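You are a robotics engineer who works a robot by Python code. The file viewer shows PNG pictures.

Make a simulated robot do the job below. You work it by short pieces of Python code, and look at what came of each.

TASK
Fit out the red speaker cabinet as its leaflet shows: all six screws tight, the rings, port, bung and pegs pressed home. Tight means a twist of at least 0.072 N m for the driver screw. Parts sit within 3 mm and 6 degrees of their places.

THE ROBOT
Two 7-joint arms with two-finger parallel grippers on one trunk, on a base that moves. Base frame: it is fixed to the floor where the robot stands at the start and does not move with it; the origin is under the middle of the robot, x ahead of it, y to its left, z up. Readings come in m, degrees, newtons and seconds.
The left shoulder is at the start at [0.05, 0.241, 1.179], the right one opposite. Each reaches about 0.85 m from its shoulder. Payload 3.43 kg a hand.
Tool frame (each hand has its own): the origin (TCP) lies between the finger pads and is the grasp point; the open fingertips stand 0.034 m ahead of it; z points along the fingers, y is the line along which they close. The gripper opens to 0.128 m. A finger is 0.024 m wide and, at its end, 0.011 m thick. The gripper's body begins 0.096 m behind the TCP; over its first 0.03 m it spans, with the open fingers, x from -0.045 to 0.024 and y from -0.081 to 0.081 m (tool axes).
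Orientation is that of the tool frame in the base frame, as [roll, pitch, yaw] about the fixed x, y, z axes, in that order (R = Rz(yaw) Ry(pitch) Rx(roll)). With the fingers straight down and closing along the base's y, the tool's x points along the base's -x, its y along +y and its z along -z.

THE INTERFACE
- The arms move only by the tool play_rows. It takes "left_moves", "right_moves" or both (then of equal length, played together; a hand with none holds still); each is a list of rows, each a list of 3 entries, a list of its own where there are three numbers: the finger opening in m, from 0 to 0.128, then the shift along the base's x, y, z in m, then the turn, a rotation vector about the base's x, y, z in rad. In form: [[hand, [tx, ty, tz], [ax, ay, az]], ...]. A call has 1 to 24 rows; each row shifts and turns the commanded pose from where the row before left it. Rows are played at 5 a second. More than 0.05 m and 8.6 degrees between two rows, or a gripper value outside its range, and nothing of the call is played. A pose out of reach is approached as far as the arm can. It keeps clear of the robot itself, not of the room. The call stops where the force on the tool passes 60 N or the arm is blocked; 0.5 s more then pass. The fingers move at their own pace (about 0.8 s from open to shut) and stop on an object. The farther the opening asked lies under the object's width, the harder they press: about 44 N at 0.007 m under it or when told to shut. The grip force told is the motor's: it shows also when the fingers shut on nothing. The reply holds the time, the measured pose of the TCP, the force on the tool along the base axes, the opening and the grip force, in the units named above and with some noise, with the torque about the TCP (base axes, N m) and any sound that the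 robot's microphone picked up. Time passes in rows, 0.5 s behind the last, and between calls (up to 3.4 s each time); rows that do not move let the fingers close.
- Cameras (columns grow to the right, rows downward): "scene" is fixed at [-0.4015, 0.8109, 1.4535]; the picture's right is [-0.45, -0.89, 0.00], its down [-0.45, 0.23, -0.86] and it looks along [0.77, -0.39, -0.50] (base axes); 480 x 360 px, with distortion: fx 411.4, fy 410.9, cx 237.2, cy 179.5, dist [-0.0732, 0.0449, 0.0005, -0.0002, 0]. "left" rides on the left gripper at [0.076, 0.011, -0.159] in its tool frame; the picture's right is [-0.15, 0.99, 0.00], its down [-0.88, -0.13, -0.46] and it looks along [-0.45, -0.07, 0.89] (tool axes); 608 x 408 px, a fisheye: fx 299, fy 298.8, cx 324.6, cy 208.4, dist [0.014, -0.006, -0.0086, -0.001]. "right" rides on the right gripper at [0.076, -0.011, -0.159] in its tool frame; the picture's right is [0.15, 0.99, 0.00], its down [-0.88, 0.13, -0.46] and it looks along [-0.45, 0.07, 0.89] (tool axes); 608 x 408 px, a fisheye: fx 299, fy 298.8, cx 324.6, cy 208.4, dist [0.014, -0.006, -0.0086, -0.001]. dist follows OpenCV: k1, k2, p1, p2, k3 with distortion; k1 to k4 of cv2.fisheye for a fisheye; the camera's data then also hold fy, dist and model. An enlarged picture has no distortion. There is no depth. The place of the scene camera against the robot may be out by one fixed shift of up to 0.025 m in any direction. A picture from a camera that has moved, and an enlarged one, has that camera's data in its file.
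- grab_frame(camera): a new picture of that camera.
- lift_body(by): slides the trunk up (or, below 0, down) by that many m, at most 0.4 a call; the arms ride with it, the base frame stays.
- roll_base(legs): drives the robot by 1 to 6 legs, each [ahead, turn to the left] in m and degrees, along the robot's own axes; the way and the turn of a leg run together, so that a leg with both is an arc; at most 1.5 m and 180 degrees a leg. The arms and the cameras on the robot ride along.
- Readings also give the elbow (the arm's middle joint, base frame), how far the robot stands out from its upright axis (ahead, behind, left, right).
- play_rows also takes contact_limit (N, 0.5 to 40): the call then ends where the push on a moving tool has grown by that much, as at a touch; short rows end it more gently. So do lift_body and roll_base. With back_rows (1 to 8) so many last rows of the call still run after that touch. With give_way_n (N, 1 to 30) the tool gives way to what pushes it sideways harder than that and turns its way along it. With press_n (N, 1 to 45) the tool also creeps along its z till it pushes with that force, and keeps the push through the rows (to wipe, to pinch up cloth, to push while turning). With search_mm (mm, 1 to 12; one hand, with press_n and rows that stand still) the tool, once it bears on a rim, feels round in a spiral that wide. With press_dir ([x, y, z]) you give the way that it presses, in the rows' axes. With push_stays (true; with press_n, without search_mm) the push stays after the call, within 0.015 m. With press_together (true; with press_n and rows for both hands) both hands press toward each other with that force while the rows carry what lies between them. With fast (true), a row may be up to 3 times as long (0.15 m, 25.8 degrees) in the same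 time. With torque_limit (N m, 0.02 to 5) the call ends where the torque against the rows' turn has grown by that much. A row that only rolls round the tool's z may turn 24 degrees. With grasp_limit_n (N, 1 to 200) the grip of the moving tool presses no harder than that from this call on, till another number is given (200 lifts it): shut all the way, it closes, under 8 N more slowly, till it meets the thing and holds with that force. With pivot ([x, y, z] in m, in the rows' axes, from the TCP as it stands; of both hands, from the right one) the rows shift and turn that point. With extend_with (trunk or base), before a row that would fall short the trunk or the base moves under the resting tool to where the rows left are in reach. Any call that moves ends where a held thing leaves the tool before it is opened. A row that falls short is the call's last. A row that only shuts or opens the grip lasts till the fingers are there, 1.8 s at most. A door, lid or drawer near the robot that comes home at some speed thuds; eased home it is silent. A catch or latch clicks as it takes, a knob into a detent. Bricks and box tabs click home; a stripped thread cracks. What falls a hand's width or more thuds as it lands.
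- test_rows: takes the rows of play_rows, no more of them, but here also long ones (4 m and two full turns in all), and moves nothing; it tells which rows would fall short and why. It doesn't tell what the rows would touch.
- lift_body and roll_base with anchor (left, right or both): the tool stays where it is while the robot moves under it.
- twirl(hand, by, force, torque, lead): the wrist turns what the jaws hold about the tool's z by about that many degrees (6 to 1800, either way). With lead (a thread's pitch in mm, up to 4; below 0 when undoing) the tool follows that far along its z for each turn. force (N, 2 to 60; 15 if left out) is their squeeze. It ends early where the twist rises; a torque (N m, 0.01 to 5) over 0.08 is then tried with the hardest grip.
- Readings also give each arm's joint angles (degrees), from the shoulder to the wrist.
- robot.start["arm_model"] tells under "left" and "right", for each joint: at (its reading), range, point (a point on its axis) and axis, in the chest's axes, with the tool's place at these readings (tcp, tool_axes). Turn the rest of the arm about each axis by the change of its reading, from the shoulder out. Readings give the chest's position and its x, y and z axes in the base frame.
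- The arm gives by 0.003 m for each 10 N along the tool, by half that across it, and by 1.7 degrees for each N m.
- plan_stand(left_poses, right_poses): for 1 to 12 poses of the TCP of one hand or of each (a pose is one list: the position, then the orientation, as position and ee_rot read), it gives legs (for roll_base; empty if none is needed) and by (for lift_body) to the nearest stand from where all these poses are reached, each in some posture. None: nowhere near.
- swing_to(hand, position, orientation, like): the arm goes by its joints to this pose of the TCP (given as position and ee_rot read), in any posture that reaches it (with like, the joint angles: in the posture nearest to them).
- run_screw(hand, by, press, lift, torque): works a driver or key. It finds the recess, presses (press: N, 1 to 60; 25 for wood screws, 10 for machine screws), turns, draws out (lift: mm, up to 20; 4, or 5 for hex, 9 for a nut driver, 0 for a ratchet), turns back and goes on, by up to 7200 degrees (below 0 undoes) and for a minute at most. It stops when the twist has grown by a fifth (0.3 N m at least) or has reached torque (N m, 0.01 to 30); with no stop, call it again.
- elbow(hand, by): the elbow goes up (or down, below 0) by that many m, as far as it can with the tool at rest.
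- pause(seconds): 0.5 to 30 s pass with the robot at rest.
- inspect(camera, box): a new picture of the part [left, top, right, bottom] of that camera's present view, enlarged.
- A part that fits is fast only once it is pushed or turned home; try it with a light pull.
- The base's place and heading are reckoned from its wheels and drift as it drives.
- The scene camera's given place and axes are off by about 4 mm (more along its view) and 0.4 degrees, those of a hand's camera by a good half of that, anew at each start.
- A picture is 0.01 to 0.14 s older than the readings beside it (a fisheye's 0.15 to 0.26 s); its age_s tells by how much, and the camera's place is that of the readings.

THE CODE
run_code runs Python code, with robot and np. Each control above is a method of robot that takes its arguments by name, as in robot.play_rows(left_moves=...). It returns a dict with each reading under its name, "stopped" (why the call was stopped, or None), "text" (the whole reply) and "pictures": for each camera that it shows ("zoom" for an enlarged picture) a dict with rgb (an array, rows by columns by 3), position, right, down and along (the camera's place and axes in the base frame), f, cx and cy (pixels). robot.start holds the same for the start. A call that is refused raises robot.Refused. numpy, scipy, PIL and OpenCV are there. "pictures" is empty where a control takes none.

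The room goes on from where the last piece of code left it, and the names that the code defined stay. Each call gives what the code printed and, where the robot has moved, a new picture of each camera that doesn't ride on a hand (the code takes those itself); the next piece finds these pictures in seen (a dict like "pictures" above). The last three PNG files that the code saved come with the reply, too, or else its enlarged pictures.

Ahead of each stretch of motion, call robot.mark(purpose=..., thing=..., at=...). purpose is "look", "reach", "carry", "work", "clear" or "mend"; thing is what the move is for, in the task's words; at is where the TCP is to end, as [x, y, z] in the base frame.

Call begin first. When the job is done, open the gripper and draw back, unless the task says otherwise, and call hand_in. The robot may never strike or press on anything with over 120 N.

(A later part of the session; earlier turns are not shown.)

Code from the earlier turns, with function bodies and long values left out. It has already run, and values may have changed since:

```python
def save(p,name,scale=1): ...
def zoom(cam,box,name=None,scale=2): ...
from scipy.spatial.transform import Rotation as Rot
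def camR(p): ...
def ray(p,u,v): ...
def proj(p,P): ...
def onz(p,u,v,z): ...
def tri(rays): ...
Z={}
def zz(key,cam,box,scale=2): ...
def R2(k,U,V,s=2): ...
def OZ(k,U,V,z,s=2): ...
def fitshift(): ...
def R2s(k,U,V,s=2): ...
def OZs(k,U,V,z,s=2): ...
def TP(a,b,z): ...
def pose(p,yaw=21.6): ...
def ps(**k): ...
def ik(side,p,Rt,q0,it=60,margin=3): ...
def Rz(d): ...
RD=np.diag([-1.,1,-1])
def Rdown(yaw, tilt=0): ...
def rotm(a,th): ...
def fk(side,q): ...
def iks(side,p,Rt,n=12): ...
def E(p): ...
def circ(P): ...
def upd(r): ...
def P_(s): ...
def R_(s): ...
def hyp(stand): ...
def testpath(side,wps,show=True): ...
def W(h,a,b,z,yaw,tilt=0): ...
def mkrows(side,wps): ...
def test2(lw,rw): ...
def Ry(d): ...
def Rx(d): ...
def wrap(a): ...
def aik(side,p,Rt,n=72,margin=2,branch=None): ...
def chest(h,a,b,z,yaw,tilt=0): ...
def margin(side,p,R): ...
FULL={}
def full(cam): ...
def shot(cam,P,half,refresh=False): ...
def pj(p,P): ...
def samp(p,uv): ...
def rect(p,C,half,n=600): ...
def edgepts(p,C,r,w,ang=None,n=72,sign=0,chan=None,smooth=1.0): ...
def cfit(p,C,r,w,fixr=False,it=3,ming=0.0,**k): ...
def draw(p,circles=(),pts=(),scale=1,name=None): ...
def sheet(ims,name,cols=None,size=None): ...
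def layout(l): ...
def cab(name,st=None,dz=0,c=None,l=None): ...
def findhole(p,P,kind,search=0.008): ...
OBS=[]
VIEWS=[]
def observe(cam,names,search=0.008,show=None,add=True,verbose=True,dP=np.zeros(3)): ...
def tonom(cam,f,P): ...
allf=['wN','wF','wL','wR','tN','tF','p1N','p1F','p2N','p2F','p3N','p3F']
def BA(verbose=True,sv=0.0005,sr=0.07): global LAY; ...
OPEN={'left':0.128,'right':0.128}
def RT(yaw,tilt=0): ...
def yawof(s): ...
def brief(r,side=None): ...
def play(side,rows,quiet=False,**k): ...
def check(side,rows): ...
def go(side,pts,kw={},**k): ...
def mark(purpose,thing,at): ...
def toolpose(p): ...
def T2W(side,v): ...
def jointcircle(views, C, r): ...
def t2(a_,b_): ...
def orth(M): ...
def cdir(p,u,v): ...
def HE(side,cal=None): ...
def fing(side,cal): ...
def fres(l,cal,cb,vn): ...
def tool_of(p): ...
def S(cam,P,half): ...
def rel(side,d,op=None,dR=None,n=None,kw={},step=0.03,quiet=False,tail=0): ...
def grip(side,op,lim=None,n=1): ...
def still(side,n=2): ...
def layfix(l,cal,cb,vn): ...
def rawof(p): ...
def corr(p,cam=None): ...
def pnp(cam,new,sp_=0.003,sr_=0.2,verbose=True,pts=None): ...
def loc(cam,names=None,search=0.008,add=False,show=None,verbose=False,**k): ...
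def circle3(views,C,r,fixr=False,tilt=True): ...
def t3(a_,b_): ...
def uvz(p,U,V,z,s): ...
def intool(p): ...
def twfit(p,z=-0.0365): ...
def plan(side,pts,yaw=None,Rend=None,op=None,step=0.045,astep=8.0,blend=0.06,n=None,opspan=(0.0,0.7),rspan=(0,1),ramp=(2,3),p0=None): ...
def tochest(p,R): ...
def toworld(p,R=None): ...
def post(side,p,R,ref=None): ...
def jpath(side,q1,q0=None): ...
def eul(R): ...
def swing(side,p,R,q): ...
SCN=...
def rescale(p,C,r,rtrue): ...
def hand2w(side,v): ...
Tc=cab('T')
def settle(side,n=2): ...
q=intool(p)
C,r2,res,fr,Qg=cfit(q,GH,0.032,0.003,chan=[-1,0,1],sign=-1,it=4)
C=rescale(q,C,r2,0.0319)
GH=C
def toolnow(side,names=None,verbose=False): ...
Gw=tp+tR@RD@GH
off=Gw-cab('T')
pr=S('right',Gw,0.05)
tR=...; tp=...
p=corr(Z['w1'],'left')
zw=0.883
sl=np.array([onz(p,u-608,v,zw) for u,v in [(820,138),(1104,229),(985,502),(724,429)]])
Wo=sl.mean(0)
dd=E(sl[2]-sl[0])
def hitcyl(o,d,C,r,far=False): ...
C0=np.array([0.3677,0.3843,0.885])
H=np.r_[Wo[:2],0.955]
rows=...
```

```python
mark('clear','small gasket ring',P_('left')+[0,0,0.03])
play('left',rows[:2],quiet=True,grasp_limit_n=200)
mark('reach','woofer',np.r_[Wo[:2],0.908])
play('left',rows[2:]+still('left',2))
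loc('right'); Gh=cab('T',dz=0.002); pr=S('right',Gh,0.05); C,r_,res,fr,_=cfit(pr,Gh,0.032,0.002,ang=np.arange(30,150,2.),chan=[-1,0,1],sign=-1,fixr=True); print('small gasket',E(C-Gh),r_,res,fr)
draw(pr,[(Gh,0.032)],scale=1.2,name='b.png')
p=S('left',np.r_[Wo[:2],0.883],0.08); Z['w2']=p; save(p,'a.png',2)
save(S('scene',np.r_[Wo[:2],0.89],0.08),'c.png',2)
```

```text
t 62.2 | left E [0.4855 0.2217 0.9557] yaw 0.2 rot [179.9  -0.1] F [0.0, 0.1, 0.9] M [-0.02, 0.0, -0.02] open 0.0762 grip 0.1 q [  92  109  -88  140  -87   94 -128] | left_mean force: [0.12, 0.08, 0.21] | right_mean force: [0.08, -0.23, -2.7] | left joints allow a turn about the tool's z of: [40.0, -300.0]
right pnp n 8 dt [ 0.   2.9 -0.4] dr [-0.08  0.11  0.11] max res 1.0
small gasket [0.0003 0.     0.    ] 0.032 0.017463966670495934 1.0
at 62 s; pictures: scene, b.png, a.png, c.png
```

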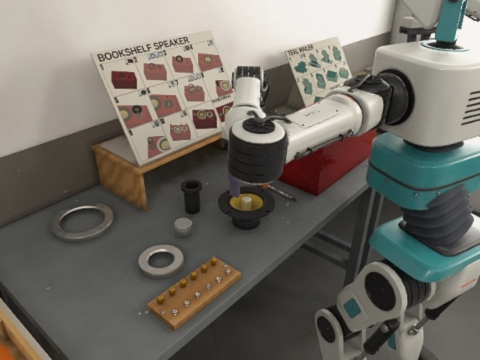

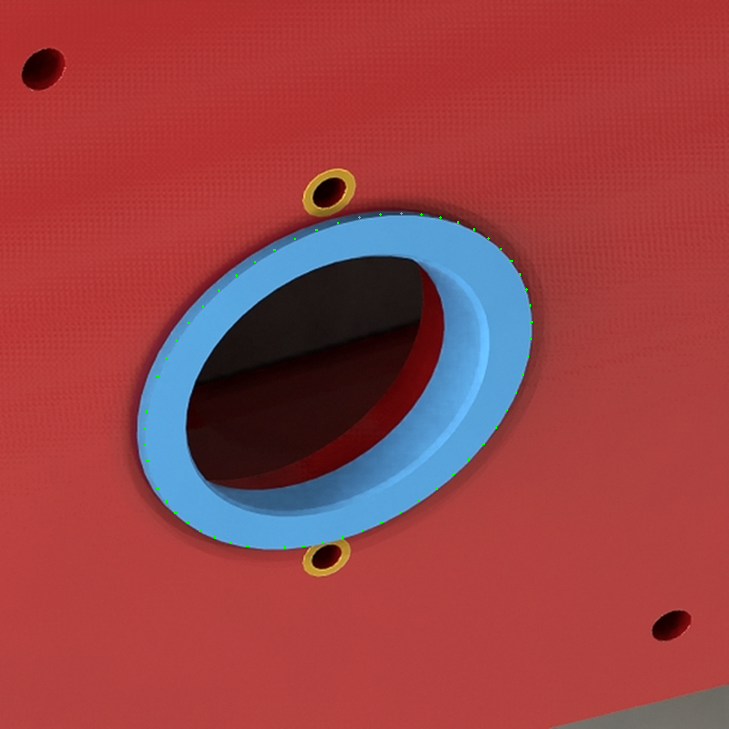

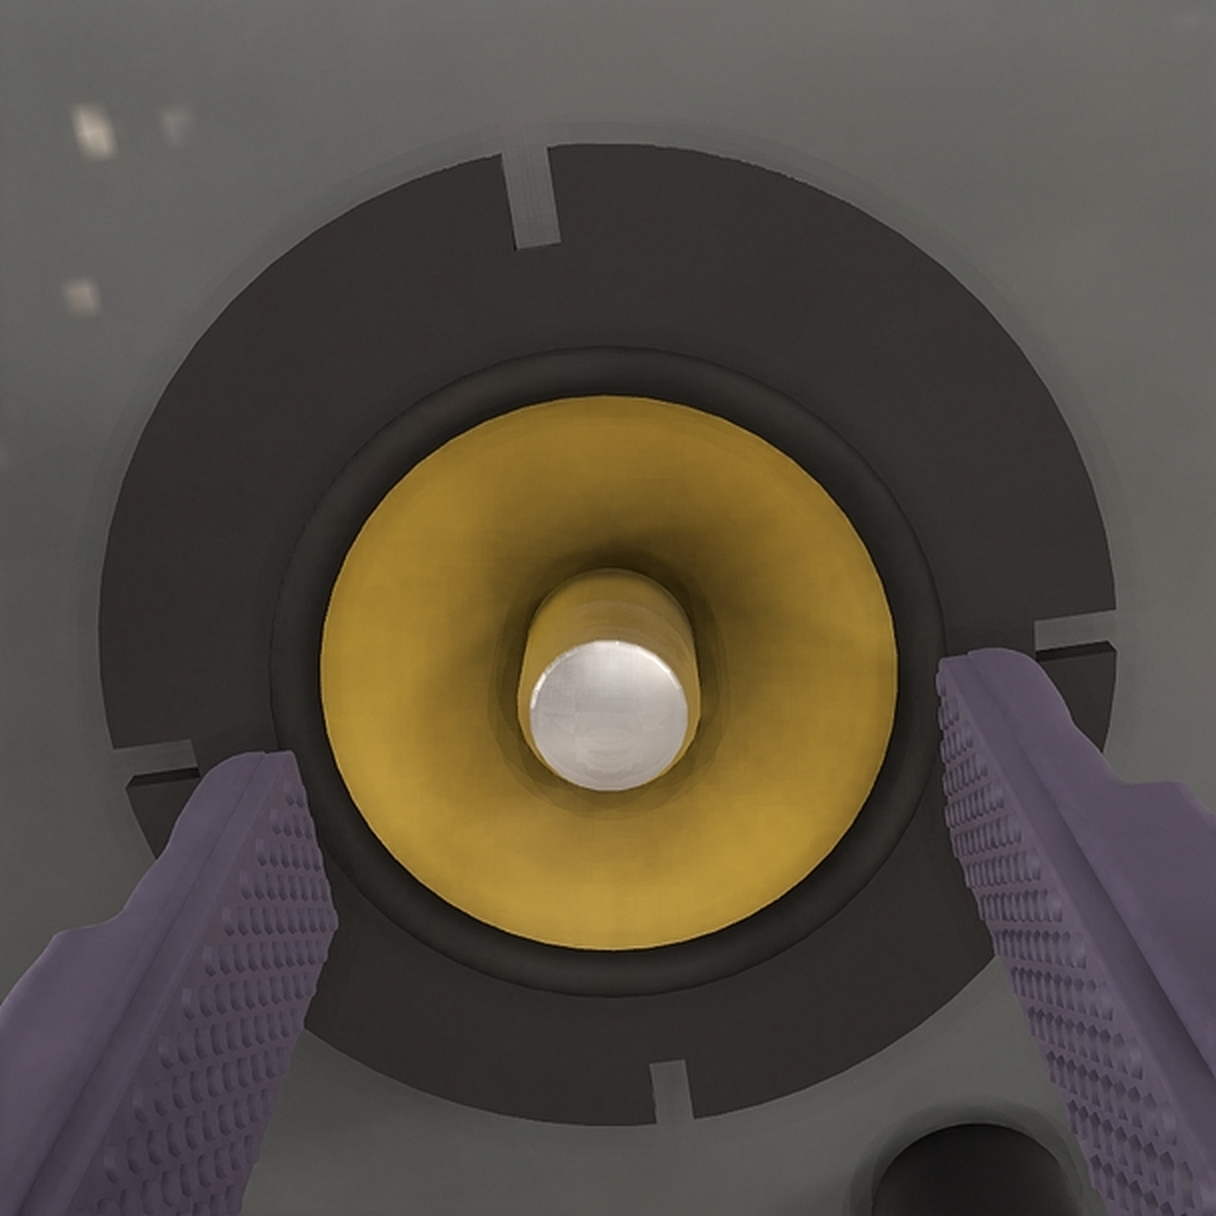

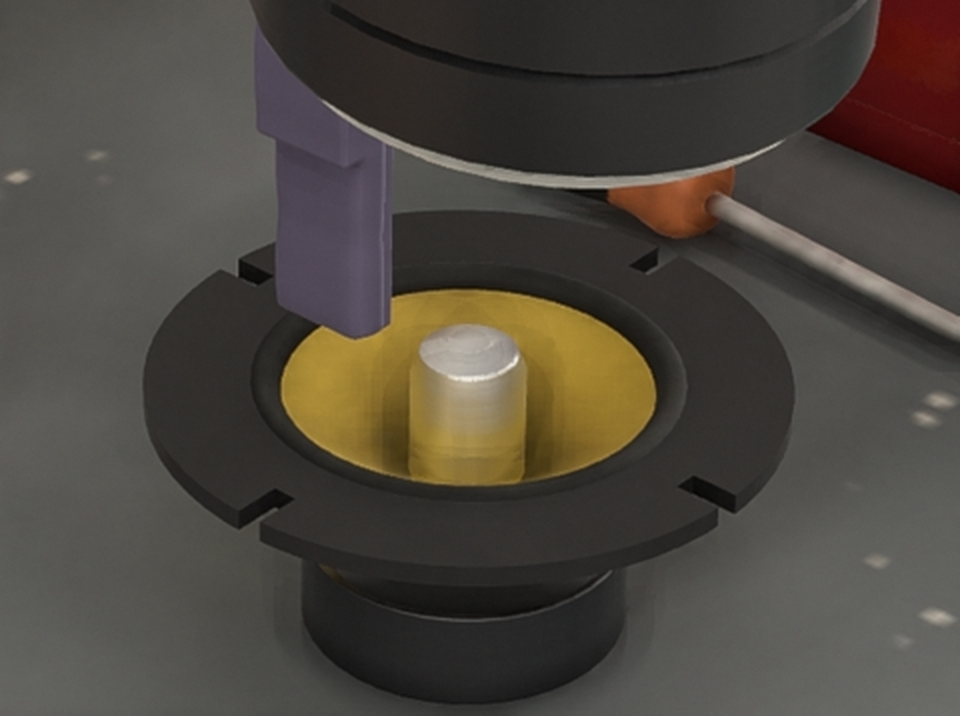

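```python
def tail(rows,n=2): return rows+[[rows[-1][0],[0,0,0],[0,0,0]]]*n
p=Z['w2']; tp,tR=tool_of(p); C0=np.r_[Wo[:2],0.883]
Cf,rf,res,fr,Qf=cfit(p,C0,0.072,0.005,chan=[1,1,1],sign=1,it=4,n=180); print('flange',Cf,rf,res,fr)
p1=corr(Z['w1'],'left'); Cf1,rf1,res,fr,Qf1=cfit(p1,C0,0.072,0.005,chan=[1,1,1],sign=1,it=4,n=180); print(Cf1,rf1,res,fr)
print(jointcircle([(p,Qf),(p1,Qf1)],Cf,rf))
sp=S('scene',np.r_[Wo[:2],0.89],0.08); offs=[]
for v,(U,V) in (([0.012,0.0385,0.034],(390.5,324)),):
    F=tp+tR@np.array(v); o,d=ray(sp,U/2-.25,V/2-.25); offs.append((np.eye(3)-np.outer(d,d))@(F-o)); SCN.append((F,cdir(sp,U/2-.25,V/2-.25)))
sq=dict(sp); sq['position']=sp['position']+np.mean(offs,0); Z['sq']=sq; print(offs)
for n,a_,b_ in [('plug top',(468,351),(609,716)),('slotN1',(693,476),(515,250)),('slotN2',(678,486),(561,242)),('slotL',(294,497),(1036,620))]:
    P,e=tri([R2('sq',*a_),R2('w2',*b_)]); print(n,tR.T@(P-tp),P[2],e)
```

```text
flange [0.3683 0.3863 0.883 ] 0.07155037680020086 0.028834378936783145 0.9671052631578947
[0.3686 0.387  0.883 ] 0.07182693251119966 0.052265026924097624 0.8395061728395061
(array([0.3684, 0.3864, 0.8828, 0.0717]), np.float64(0.15162357941293086))
[array([-0.0016, -0.0045,  0.0011])]
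plug top [-0.0008 -0.0027  0.066 ] 0.8892503193856952 [0.2, 0.2]
slotN1 [ 0.06   -0.0057  0.0741] 0.8812893591145692 [0.7, 0.7]
slotN2 [0.0602 0.0002 0.0736] 0.8818282622289205 [0.8, 0.8]
slotL [0.0015 0.0579 0.0732] 0.8822370725369663 [0.0, 0.0]
at 62 s; pictures: 465_zoom.png
```

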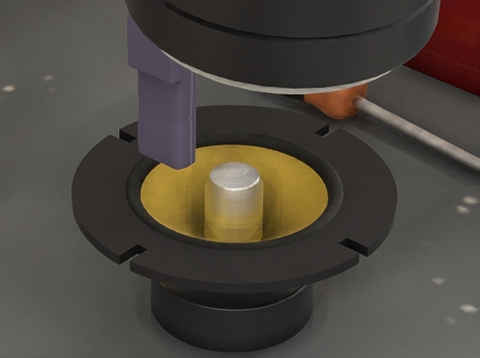

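```python
def plugfit(side='left',z=-0.05):
    p=S(side,T2W(side,[0,0,-z+0.007]),0.08); q=intool(p)
    C,r_,res,fr,Q=cfit(q,np.array([0,0,z-0.007]),0.0717,0.005,chan=[1,1,1],sign=1,it=4,ang=np.r_[np.arange(100,172,1.5),np.arange(188,260,1.5),np.arange(-40,-8,1.5),np.arange(8,40,1.5)])
    return rescale(q,C,r_,0.0717),res,fr,p
d=np.r_[(Cf-tp)[:2],-0.026]
rel('left',d,op=0.034,n=3,tail=2,quiet=True)
C,res,fr,p=plugfit(z=-0.040); print(C,res,fr)
d=hand2w('left',[C[0],C[1],0]); dz=(C[2]+0.007)+0.034-0.015; print(d,dz)
if np.hypot(*d[:2])<0.003:
    rows=[[0.034,[d[0],d[1],dz/5],[0,0,0]]]+[[0.034,[0,0,dz/5],[0,0,0]]]*4
    play('left',tail(rows,1),contact_limit=3)
    C,res,fr,p=plugfit(z=-0.019); print(C,res,fr)
save(p,'a.png',1.5); save(S('scene',np.r_[Wo[:2],0.89],0.08),'c.png',2)
```

```text
[ 0.0006 -0.0001 -0.0475] 0.03361167904844531 0.9915966386554622
[ 0.0006  0.0001 -0.    ] -0.021531620753706925
t 64.7 | left E [0.486  0.2194 0.9069] yaw 0.3 rot [179.7  -0.1] F [-0.4, -0.4, -0.1] M [-0.02, 0.02, -0.02] open 0.0337 grip 0.1 q [  88  108  -95  140  -95   85 -127] | left joints allow a turn about the tool's z of: [40.0, -300.0]
[ 0.0001  0.0004 -0.0272] 0.03671578869301334 0.9830508474576272
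at 65 s; pictures: scene, a.png, c.png
```

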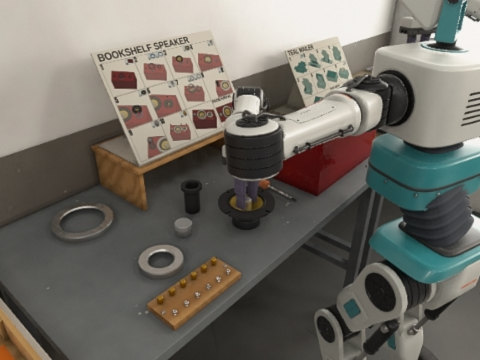

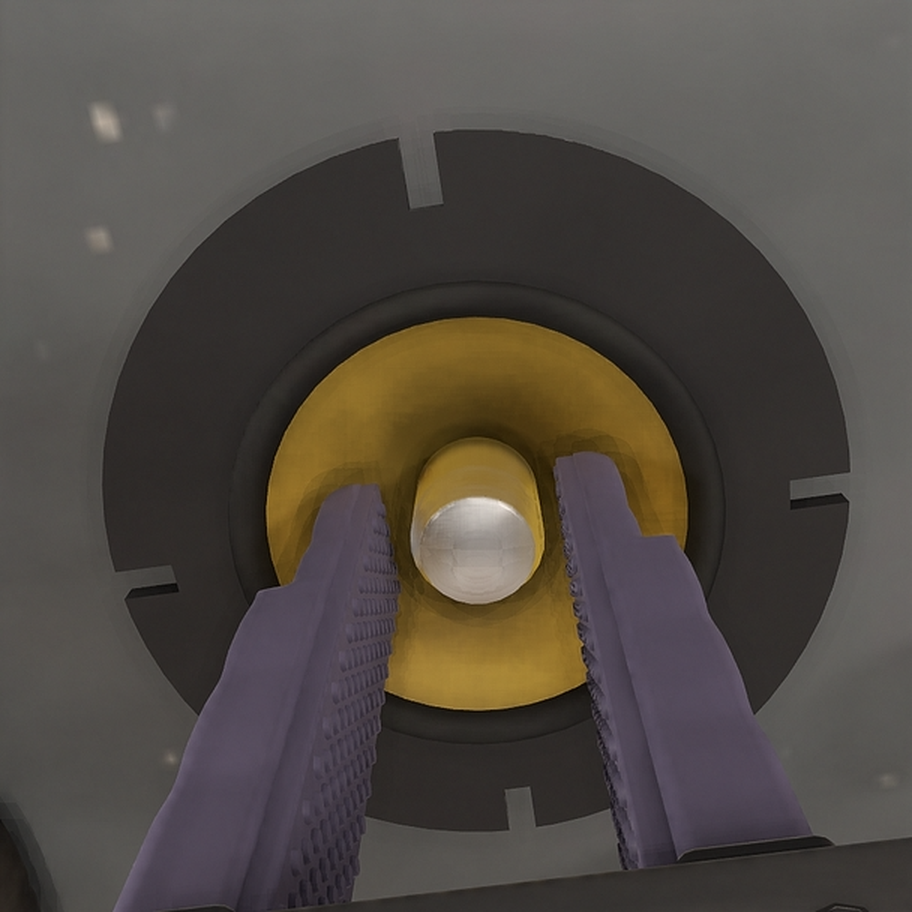

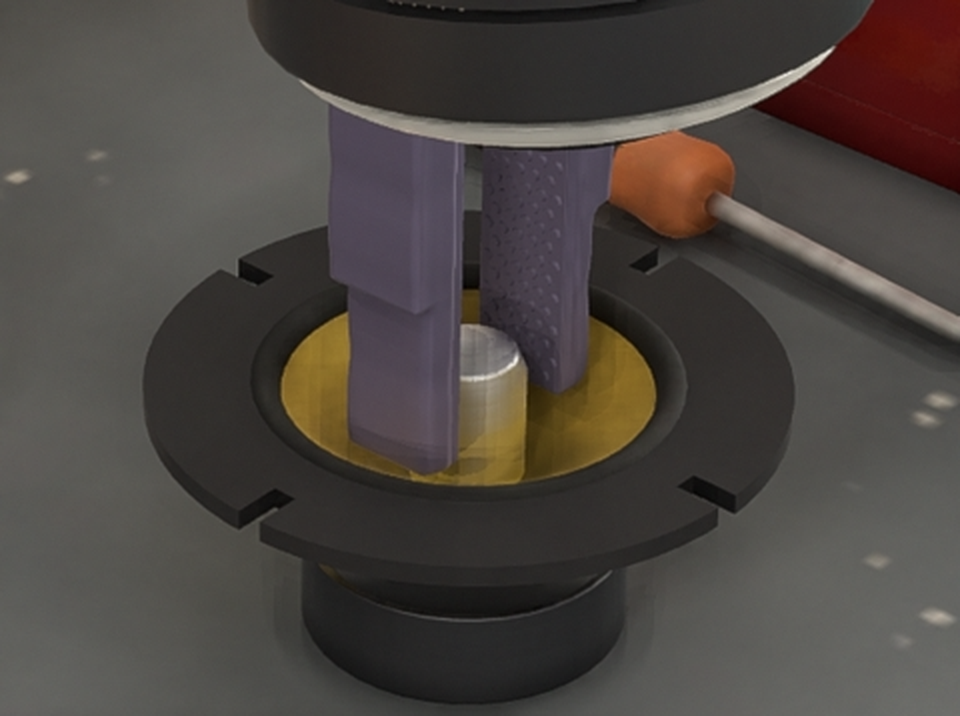

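```python
play('left',[[0.029,[0,0,0],[0,0,0]],[0.029,[0,0,-0.0025],[0,0,0]]],contact_limit=3,quiet=True)
play('left',[[0.0,[0,0,0],[0,0,0]]]*2)
print(plugfit(z=-0.017)[:3])
mark('carry','woofer',cab('W',dz=0.033))
play('left',[[0.0,[0,0,0.002],[0,0,0]],[0.0,[0,0,0.003],[0,0,0]],[0.0,[0,0,0.003],[0,0,0]]]+still('left',3))
C,res,fr,p=plugfit(z=-0.017); print(C,res,fr)
save(S('scene',np.r_[Wo[:2],0.87],0.08),'c.png',2)
```

```text
t 66.8 | left E [0.4853 0.2198 0.9059] yaw 0.2 rot [-179.9    0. ] F [-0.3, -0.2, -0.4] M [0.07, 0.06, 0.04] open 0.0255 grip 43.9 q [  88  109  -96  140  -96   84 -128] | left_mean force: [0.0, -0.05, -0.26] | right_mean force: [0.31, 0.02, -2.57] | left joints allow a turn about the tool's z of: [40.0, -300.0]
(array([-0.0004, -0.    , -0.023 ]), 0.035215667398974526, 0.9823008849557522)
t 68.1 | left E [0.4843 0.2209 0.9105] yaw 0.2 rot [-179.9    0. ] F [0.0, -0.9, -7.9] M [0.0, 0.02, 0.01] open 0.0255 grip 43.9 q [  88  109  -95  140  -95   85 -128] | left_mean force: [0.15, -0.07, -8.34] | right_mean force: [0.15, 0.03, -2.37] | left joints allow a turn about the tool's z of: [40.0, -300.0]
[-0.0004 -0.     -0.0229] 0.03462032611842997 0.9736842105263158
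at 68 s; pictures: scene, c.png
```

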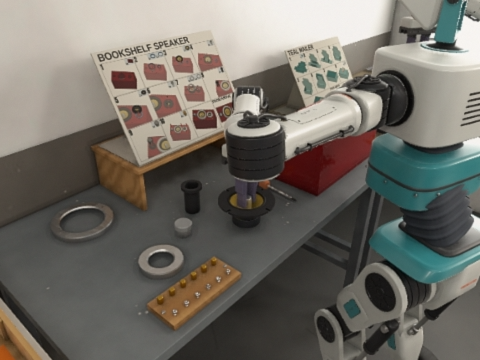

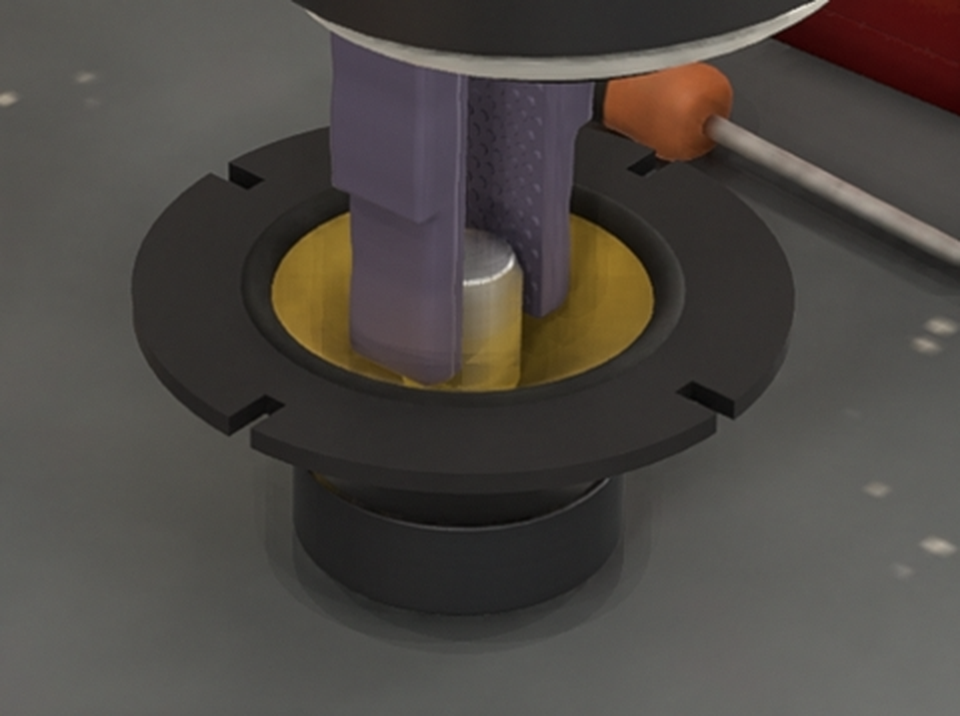

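```python
WH=C; Wc=cab('W')
rows=plan('left',[np.r_[P_('left')[:2],1.10],Wc+[0,0,0.112],Wc+[0,0,0.095]],yaw=-0.2,blend=0.07,ramp=(5,4),step=0.04)
print(len(rows))
if check('left',rows+[[0,[0,0,-0.065],[0,0,0]]]):
    r=play('left',rows)
    if not r['stopped']: settle('left')
save(full('left'),'L.png',1.5)
print(loc('left',add=True)); C,res,fr,p=plugfit(z=-0.016); print(C,res,fr)
tp,tR=tool_of(p); print('off',E(tp+tR@RD@C-Wc),Rot.from_matrix(tR).as_euler('xyz',degrees=True)); Z['w3']=p; save(p,'a.png',2)
print(loc('right')); save(S('right',Wc+[0,0,0.04],0.09),'b.png',1.5)
```

```text
18
CHECK: left hand would fall short: row 15, 16, 17, 18, 19 (row 15: joint 2 at its end (1 is at the shoulder); short by 0.015 m and 0.0 degrees; another posture of the arm reaches the last pose; with extend_with the robot looks for a place from which the rows are in reach)
left pnp n 1 dt [0.8 0.9 0.4] dr [ 0.   -0.01  0.03] max res 0.0
['p1F']
[-0.0004 -0.     -0.0229] 0.03392642840956139 0.9823008849557522
off [-0.0179  0.3834 -0.1015] [-179.8771    0.148  -158.0315]
right pnp n 8 dt [1.1 1.3 1. ] dr [0.   0.1  0.09] max res 1.0
['wF', 'wR', 'tN', 'tF', 'p2N', 'p2F', 'p3N', 'p3F']
at 68 s; pictures: scene, L.png, a.png, b.png
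```

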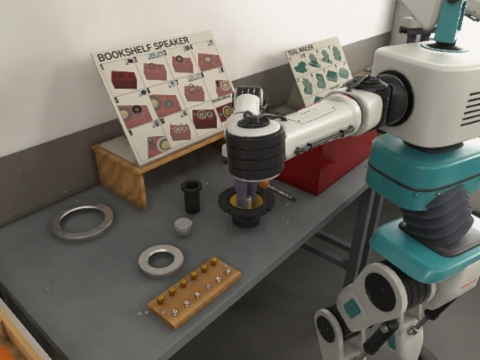

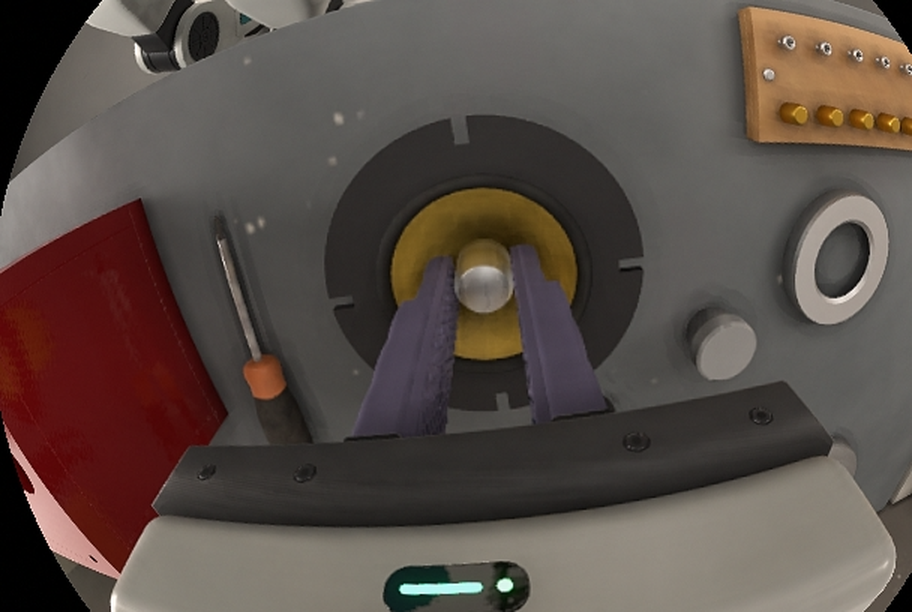

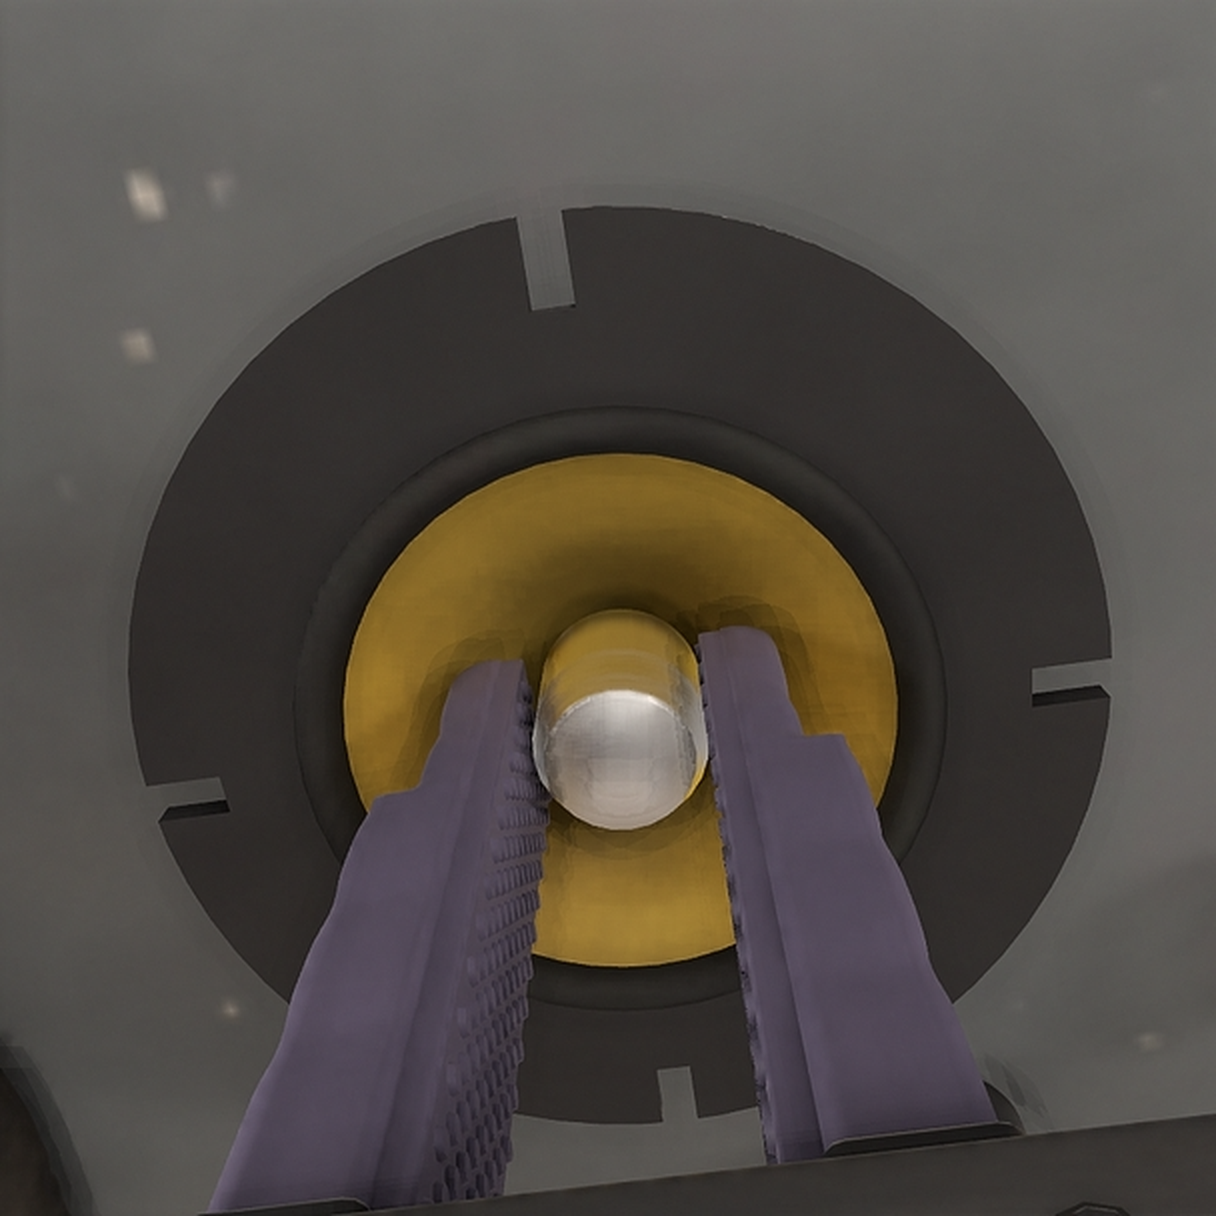

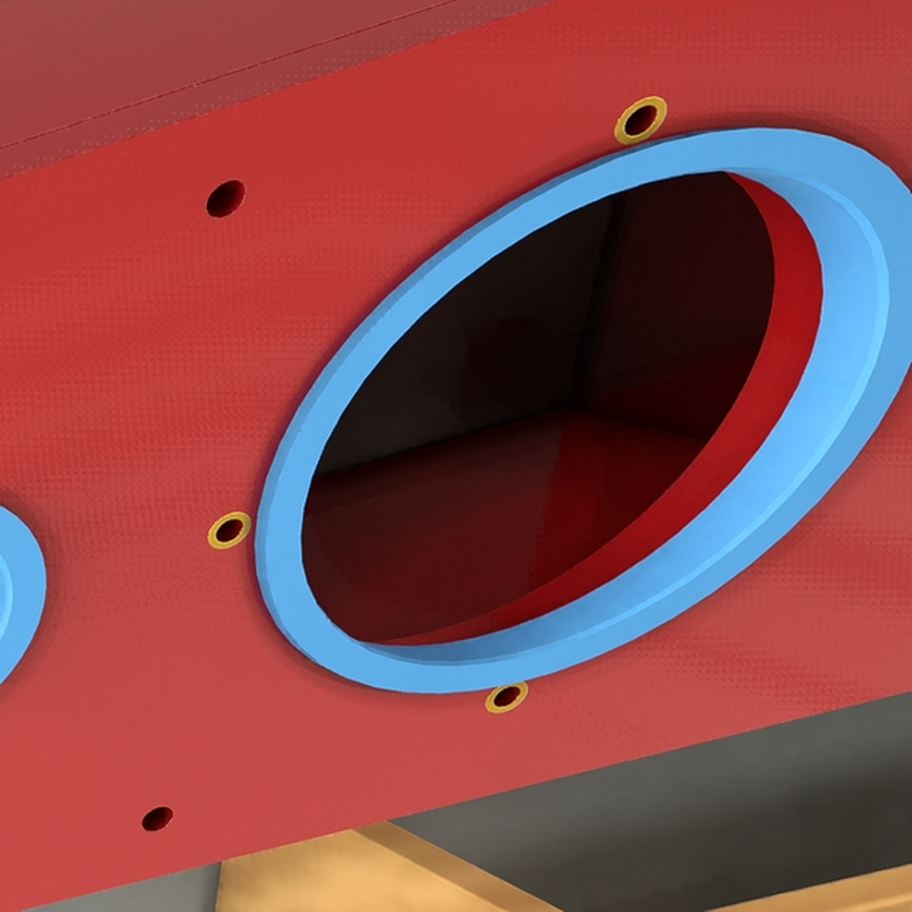

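```python
OBS[:]=[o for o in OBS if o[0]!=len(VIEWS)-1]; VIEWS.pop()
def probe(side,rows,extra):
    t=robot.test_rows(**{side+'_moves':rows+extra})['text']; return t[:150]
def ex(a,b): d=b-a; return [0,[float(x) for x in d],[0,0,0]]
p0=P_('left'); end=Wc+[0,0,0.095]
V={'A':[np.r_[p0[:2],0.96],TP(0.55,0.13,1.095),Wc+[0,0,0.108],end],
   'B':[np.r_[p0[:2],0.96],TP(0.58,0.2,1.04),TP(0.58,0.1,1.095),Wc+[0,0,0.108],end],
   'C':[np.r_[p0[:2],1.0],TP(0.5,0.12,1.095),Wc+[0,0,0.108],end],
   'D':[np.r_[p0[:2],0.98],TP(0.58,0.24,1.06),TP(0.6,0.1,1.10),Wc+[0,0,0.108],end]}
for k,v in V.items():
    rows=plan('left',v,yaw=-0.2,blend=0.07,ramp=(4,4),step=0.04)
    print(k,len(rows),probe('left',rows,[ex(end,cab('W',dz=0.03))]),'||',probe('left',rows,[ex(end,cab('p3N',dz=0.05))]))
```

```text
A 17 every row is in reach || every row is in reach
B 18 every row is in reach || every row is in reach
C 17 every row is in reach || every row is in reach
D 19 every row is in reach || every row is in reach
at 68 s; pictures: scene
```

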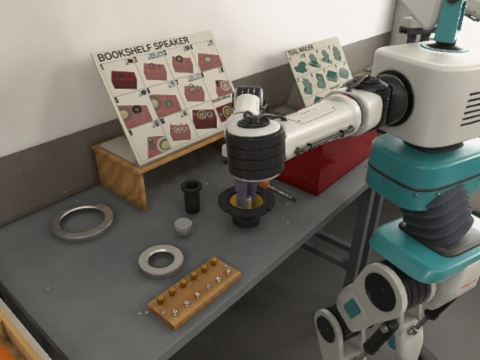

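```python
rows=plan('left',V['A'],yaw=-0.2,blend=0.07,ramp=(5,4),step=0.04)
if check('left',rows+[[0,[0,0,-0.065],[0,0,0]]]):
    r=play('left',tail(rows,3))
    save(full('left'),'L.png',1.5)
    print(loc('left',add=True)); C,res,fr,p=plugfit(z=-0.016); print(C,res,fr)
    tp,tR=tool_of(p); print('off',E(tp+tR@RD@C-Wc),Rot.from_matrix(tR).as_euler('xyz',degrees=True)); Z['w3']=p; save(p,'a.png',2)
    print(loc('right')); save(S('right',Wc+[0,0,0.04],0.09),'b.png',1.5)
```

```text
t 70.0 | left E [0.5234 0.1687 1.0431] yaw 0.3 rot [-179.7    0.2] F [-0.6, 0.0, -0.7] M [-0.03, 0.0, -0.01] open 0.0000 grip 34.1 q [  96   90  -74  132  -75  106 -115] | left joints allow a turn about the tool's z of: [50.0, -280.0] | stopped in row 8 (left hand): the held thing left the tool; the commanded pose is now the measured one | STOPPED: stopped in row 8 (left hand): the held thing left the tool; the commanded pose is now the measured one
Traceback (most recent call last):
  File "code66", line 6, in <module>
    print(loc('left',add=True)); C,res,fr,p=plugfit(z=-0.016); print(C,res,fr)
          ~~~^^^^^^^^^^^^^^^^^
  File "code32", line 26, in loc
    pnp(cam,new,**k); return [n_ for n_,d in new]
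    ~~~^^^^^^^^^^^^^
  File "code32", line 20, in pnp
    s=least_squares(fn,np.zeros(6),loss='soft_l1',f_scale=2,x_scale=1e-3); x=s.x
  File "code32", line 18, in fn
    q=(P-p0-x[:3])@(Rot.from_rotvec(x[3:]).as_matrix()@R0); q/=np.linalg.norm(q,axis=1)[:,None]
       ~^~~
ValueError: operands could not be broadcast together with shapes (0,) (3,)
at 70 s; pictures: scene, L.png
```

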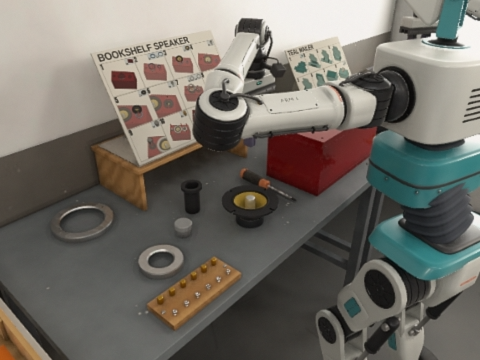

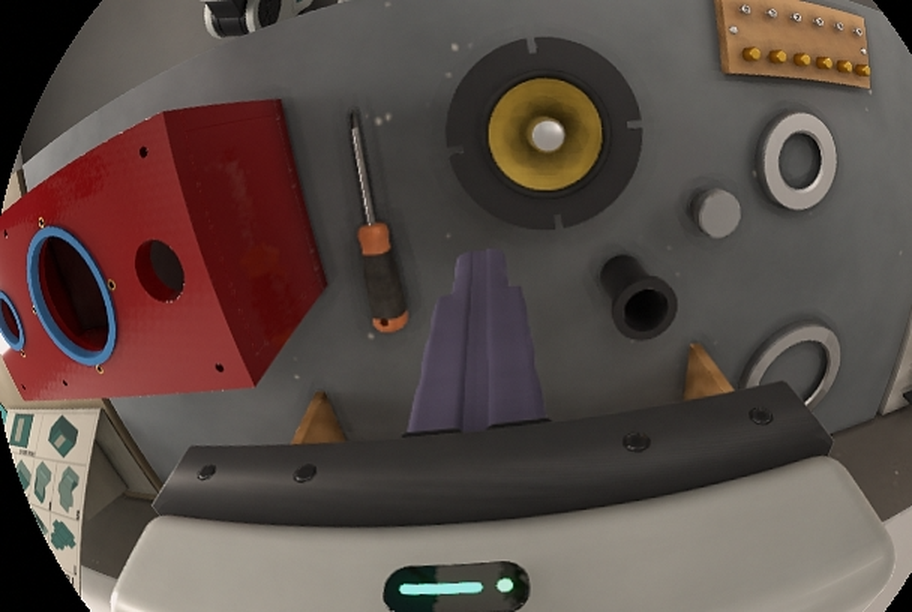

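```python
print(r['text'][-900:])
C0=TP(0.485,0.21,0.8825); p=S('left',C0,0.1); Cn,rn,res,fr,Q=cfit(p,C0,0.0717,0.015,chan=[1,1,1],sign=1,it=5,n=180); print(E(Cn),rn,res,fr,'before',E(Cf))
draw(p,[(Cn,rn)],scale=1.6,name='a.png')
n_=zoom('scene',[165,160,305,250]); sheet([draw(Z['Sb'],scale=1.5),draw(n_,scale=1.5)],'b.png')
print(twfit(S('right',T2W('right',[0,0,0.036]),0.053)))
```

```text
_moment: [-0.03, 0.0, -0.01]
left_opening: 0.0
left_grip_force: 34.1
left_joint angles: [96.0, 89.6, -73.6, 131.9, -74.6, 106.3, -114.8]
left_elbow: [0.2045, 0.5335, 1.1892]
right_position: [0.5449, -0.3312, 1.1176]
right_ee_rot: [-179.6, 0.3, 174.3]
right_ft_force: [-0.1, 0.0, -3.0]
right_moment: [0.01, -0.06, -0.03]
right_opening: 0.0377
right_grip_force: 42.4
right_joint angles: [116.0, 63.8, -89.3, 107.9, -71.4, 109.1, -125.9]
right_elbow: [0.3426, -0.5242, 1.2484]
left joints allow a turn about the tool's z of: [50.0, -280.0]
trunk travel left (down, up): [-0.352, 0.049]
robot x, y, heading: [0.146, -0.0226, 1.1]
stands out: [0.441, 0.28, 0.614, 0.572]
chest position: [0.1428, -0.0208, 1.1809]
chest axes: [[0.9998, 0.0212, 0.0009], [-0.0212, 0.9998, -0.0008], [-0.001, 0.0007, 1.0]]
stopped in row 8 (left hand): the held thing left the tool; the commanded pose is now the measured one
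[0.4781 0.2174 0.8825] 0.06989894569217509 0.03703713645850787 1.0 before [0.4852 0.2223 0.883 ]
(array([ -0.41,  -0.31, -36.5 ]), np.float64(43.94), 0.13)
at 70 s; pictures: a.png, b.png
```

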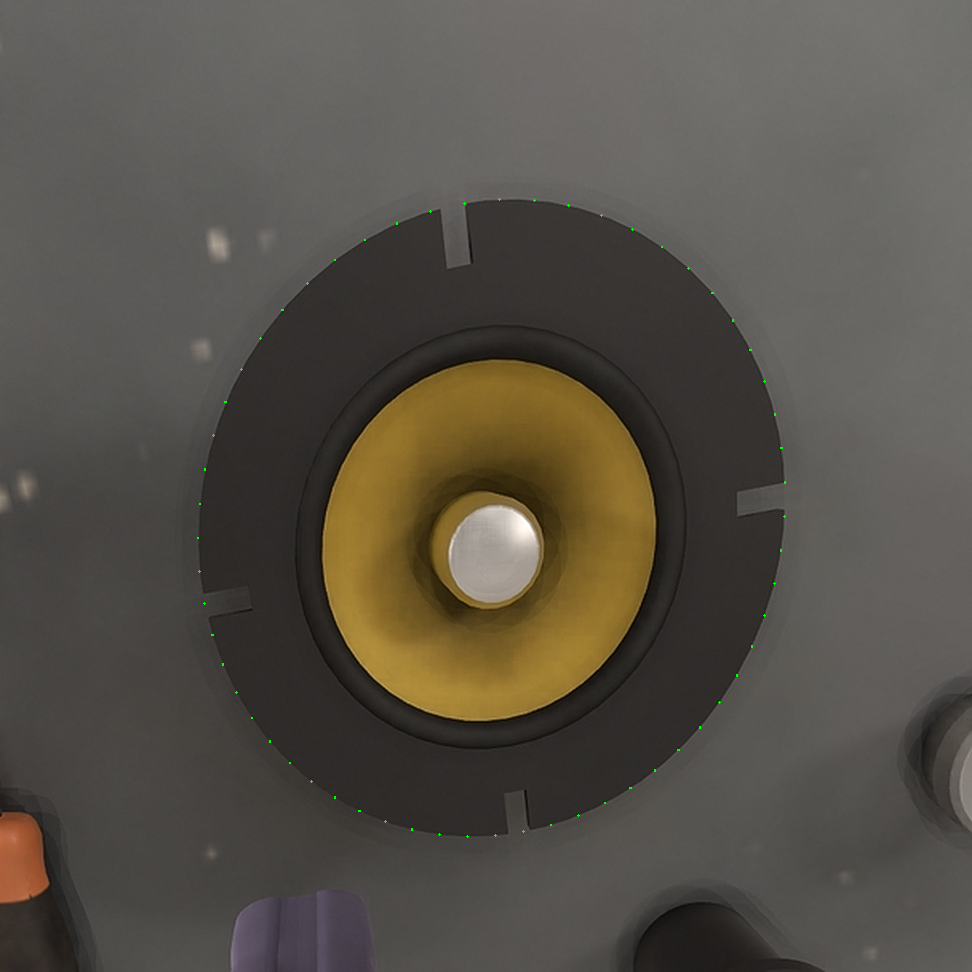

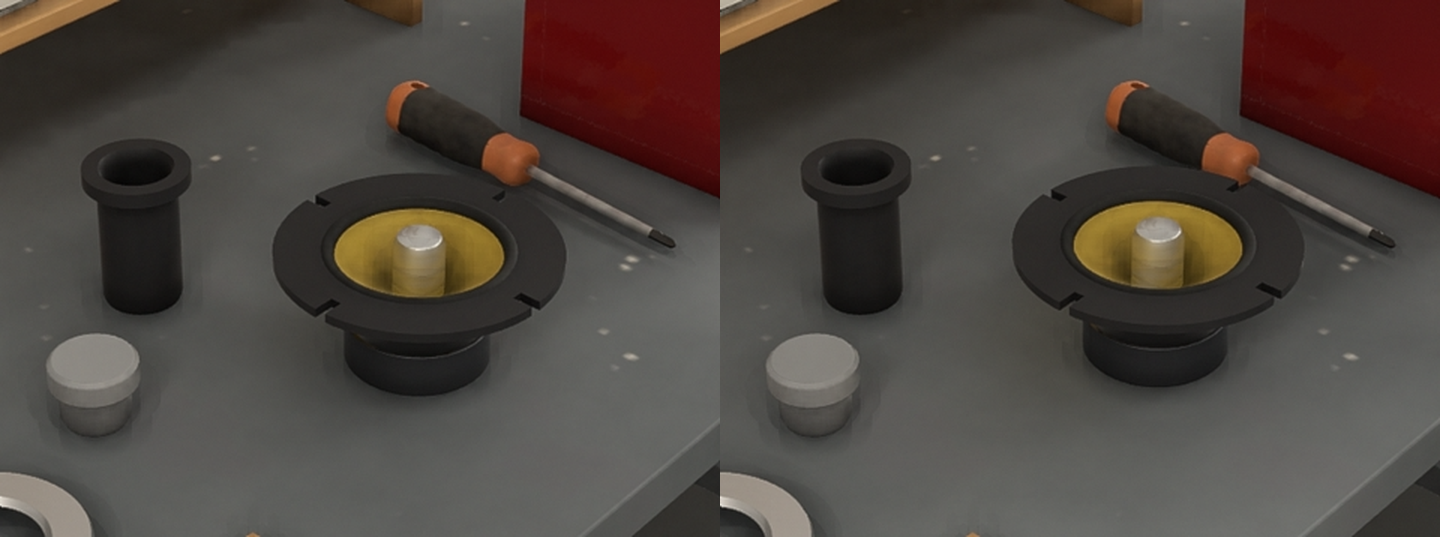

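```python
Wo=TP(0.484,0.2105,0.8825); mark('mend','woofer',Wo+[0,0,0.024])
OPEN['left']=0.036
rows=plan('left',[Wo+[0,0,0.1],Wo+[0,0,0.053]],yaw=0,ramp=(2,2))
play('left',tail(rows,2))
p=S('left',Wo,0.09); q=intool(p); C,r_,res,fr,Q=cfit(q,np.array([0,0,-0.053]),0.0717,0.008,chan=[1,1,1],sign=1,it=5,ang=np.r_[np.arange(100,172,1.5),np.arange(188,260,1.5),np.arange(-40,-8,1.5),np.arange(8,40,1.5)])
C=rescale(q,C,r_,0.0717); print(C,res,fr)
d=hand2w('left',[C[0],C[1],0]); dz=C[2]+0.0235
if np.hypot(*d[:2])<0.005 and fr>0.9:
    rows=[[0.033,[d[0],d[1],-0.007],[0,0,0]]]+[[0.033,[0,0,(dz+0.007)/5],[0,0,0]]]*3+[[0.029,[0,0,(dz+0.007)/5],[0,0,0]]]*2
    play('left',tail(rows,2),contact_limit=3)
    C,res,fr,p=plugfit(z=-0.017); print(C,res,fr)
save(p,'a.png',1.5)
```

```text
t 71.3 | left E [0.4858 0.2089 0.9341] yaw -0.3 rot [-180.    -0.1] F [-0.7, -1.0, -0.9] M [0.0, 0.0, -0.04] open 0.0358 grip 0.1 q [  86  107  -89  141  -91   87 -125] | left_mean force: [0.12, 0.27, -0.53] | right_mean force: [-0.54, 0.0, -2.97] | left joints allow a turn about the tool's z of: [40.0, -290.0]
[-0.0023 -0.0004 -0.0525] 0.03273427076135038 1.0
t 73.2 | left E [0.4823 0.2077 0.9048] yaw -0.3 rot [179.8   0.1] F [-0.2, 0.5, 0.0] M [-0.02, -0.03, 0.01] open 0.0290 grip 0.0 q [  82  106  -93  142  -98   82 -124] | left_mean force: [-0.19, -0.15, -0.07] | right_mean force: [0.39, 0.54, -2.83] | left joints allow a turn about the tool's z of: [40.0, -290.0]
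[ 0.0018 -0.0002 -0.0226] 0.04571885907636575 0.9827586206896551
at 73 s; pictures: scene, a.png
```

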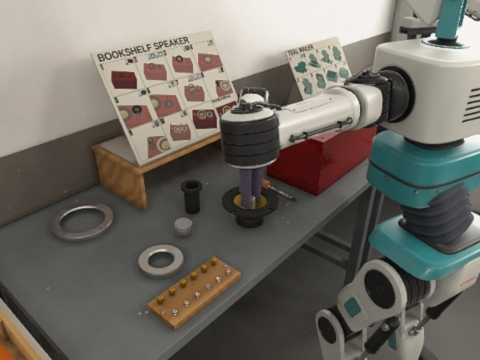

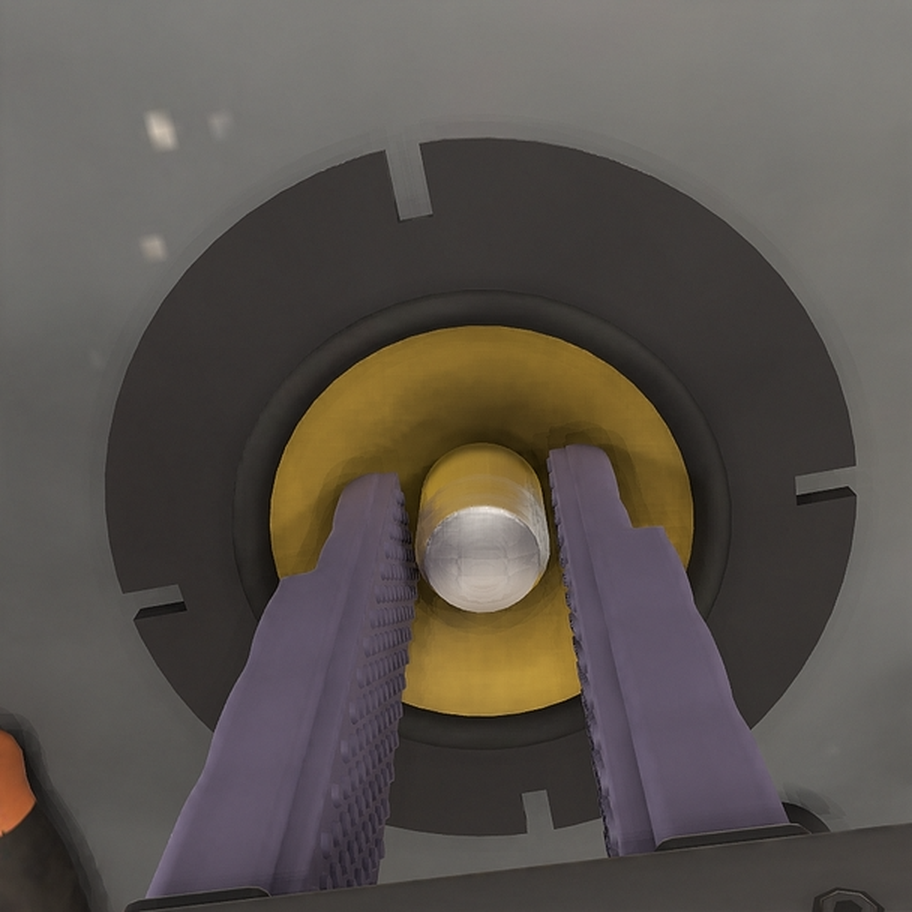

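```python
play('left',[[0.016,[0,0,0],[0,0,0]]]*2,quiet=True)
print(plugfit(z=-0.016)[:3])
mark('carry','woofer',cab('W',dz=0.033))
r=play('left',tail([[0.016,[0,0,z],[0,0,0]] for z in (0.002,0.004,0.006,0.008,0.008,0.008,0.008,0.006)],2))
C,res,fr,p=plugfit(z=-0.016); print(C,res,fr)
p0=P_('left')
rows=plan('left',[np.r_[p0[:2],0.985],TP(0.545,0.13,1.095),Wc+[0,0,0.108],Wc+[0,0,0.095]],yaw=-1.5,blend=0.07,ramp=(5,4),step=0.035)
print(len(rows),probe('left',rows,[ex(end,cab('W',dz=0.03))]),'||',probe('left',rows,[ex(end,cab('p3N',dz=0.05))]))
```

```text
(array([ 0.0017, -0.0001, -0.0227]), 0.04412395259496826, 0.9823008849557522)
t 76.6 | left E [0.4824 0.2086 0.9555] yaw -0.3 rot [179.7   0.2] F [0.2, -0.2, -8.3] M [0.01, 0.01, 0.03] open 0.0255 grip 41.1 q [  89  107  -86  142  -88   92 -125] | left_mean force: [-0.32, 0.27, -8.53] | right_mean force: [0.03, -0.1, -2.78] | left joints allow a turn about the tool's z of: [40.0, -290.0]
[ 0.0017 -0.0001 -0.0227] 0.048382382194483986 0.9823008849557522
18 every row is in reach || every row is in reach
at 77 s; pictures: scene, 535_zoom.png, 538_zoom.png
```

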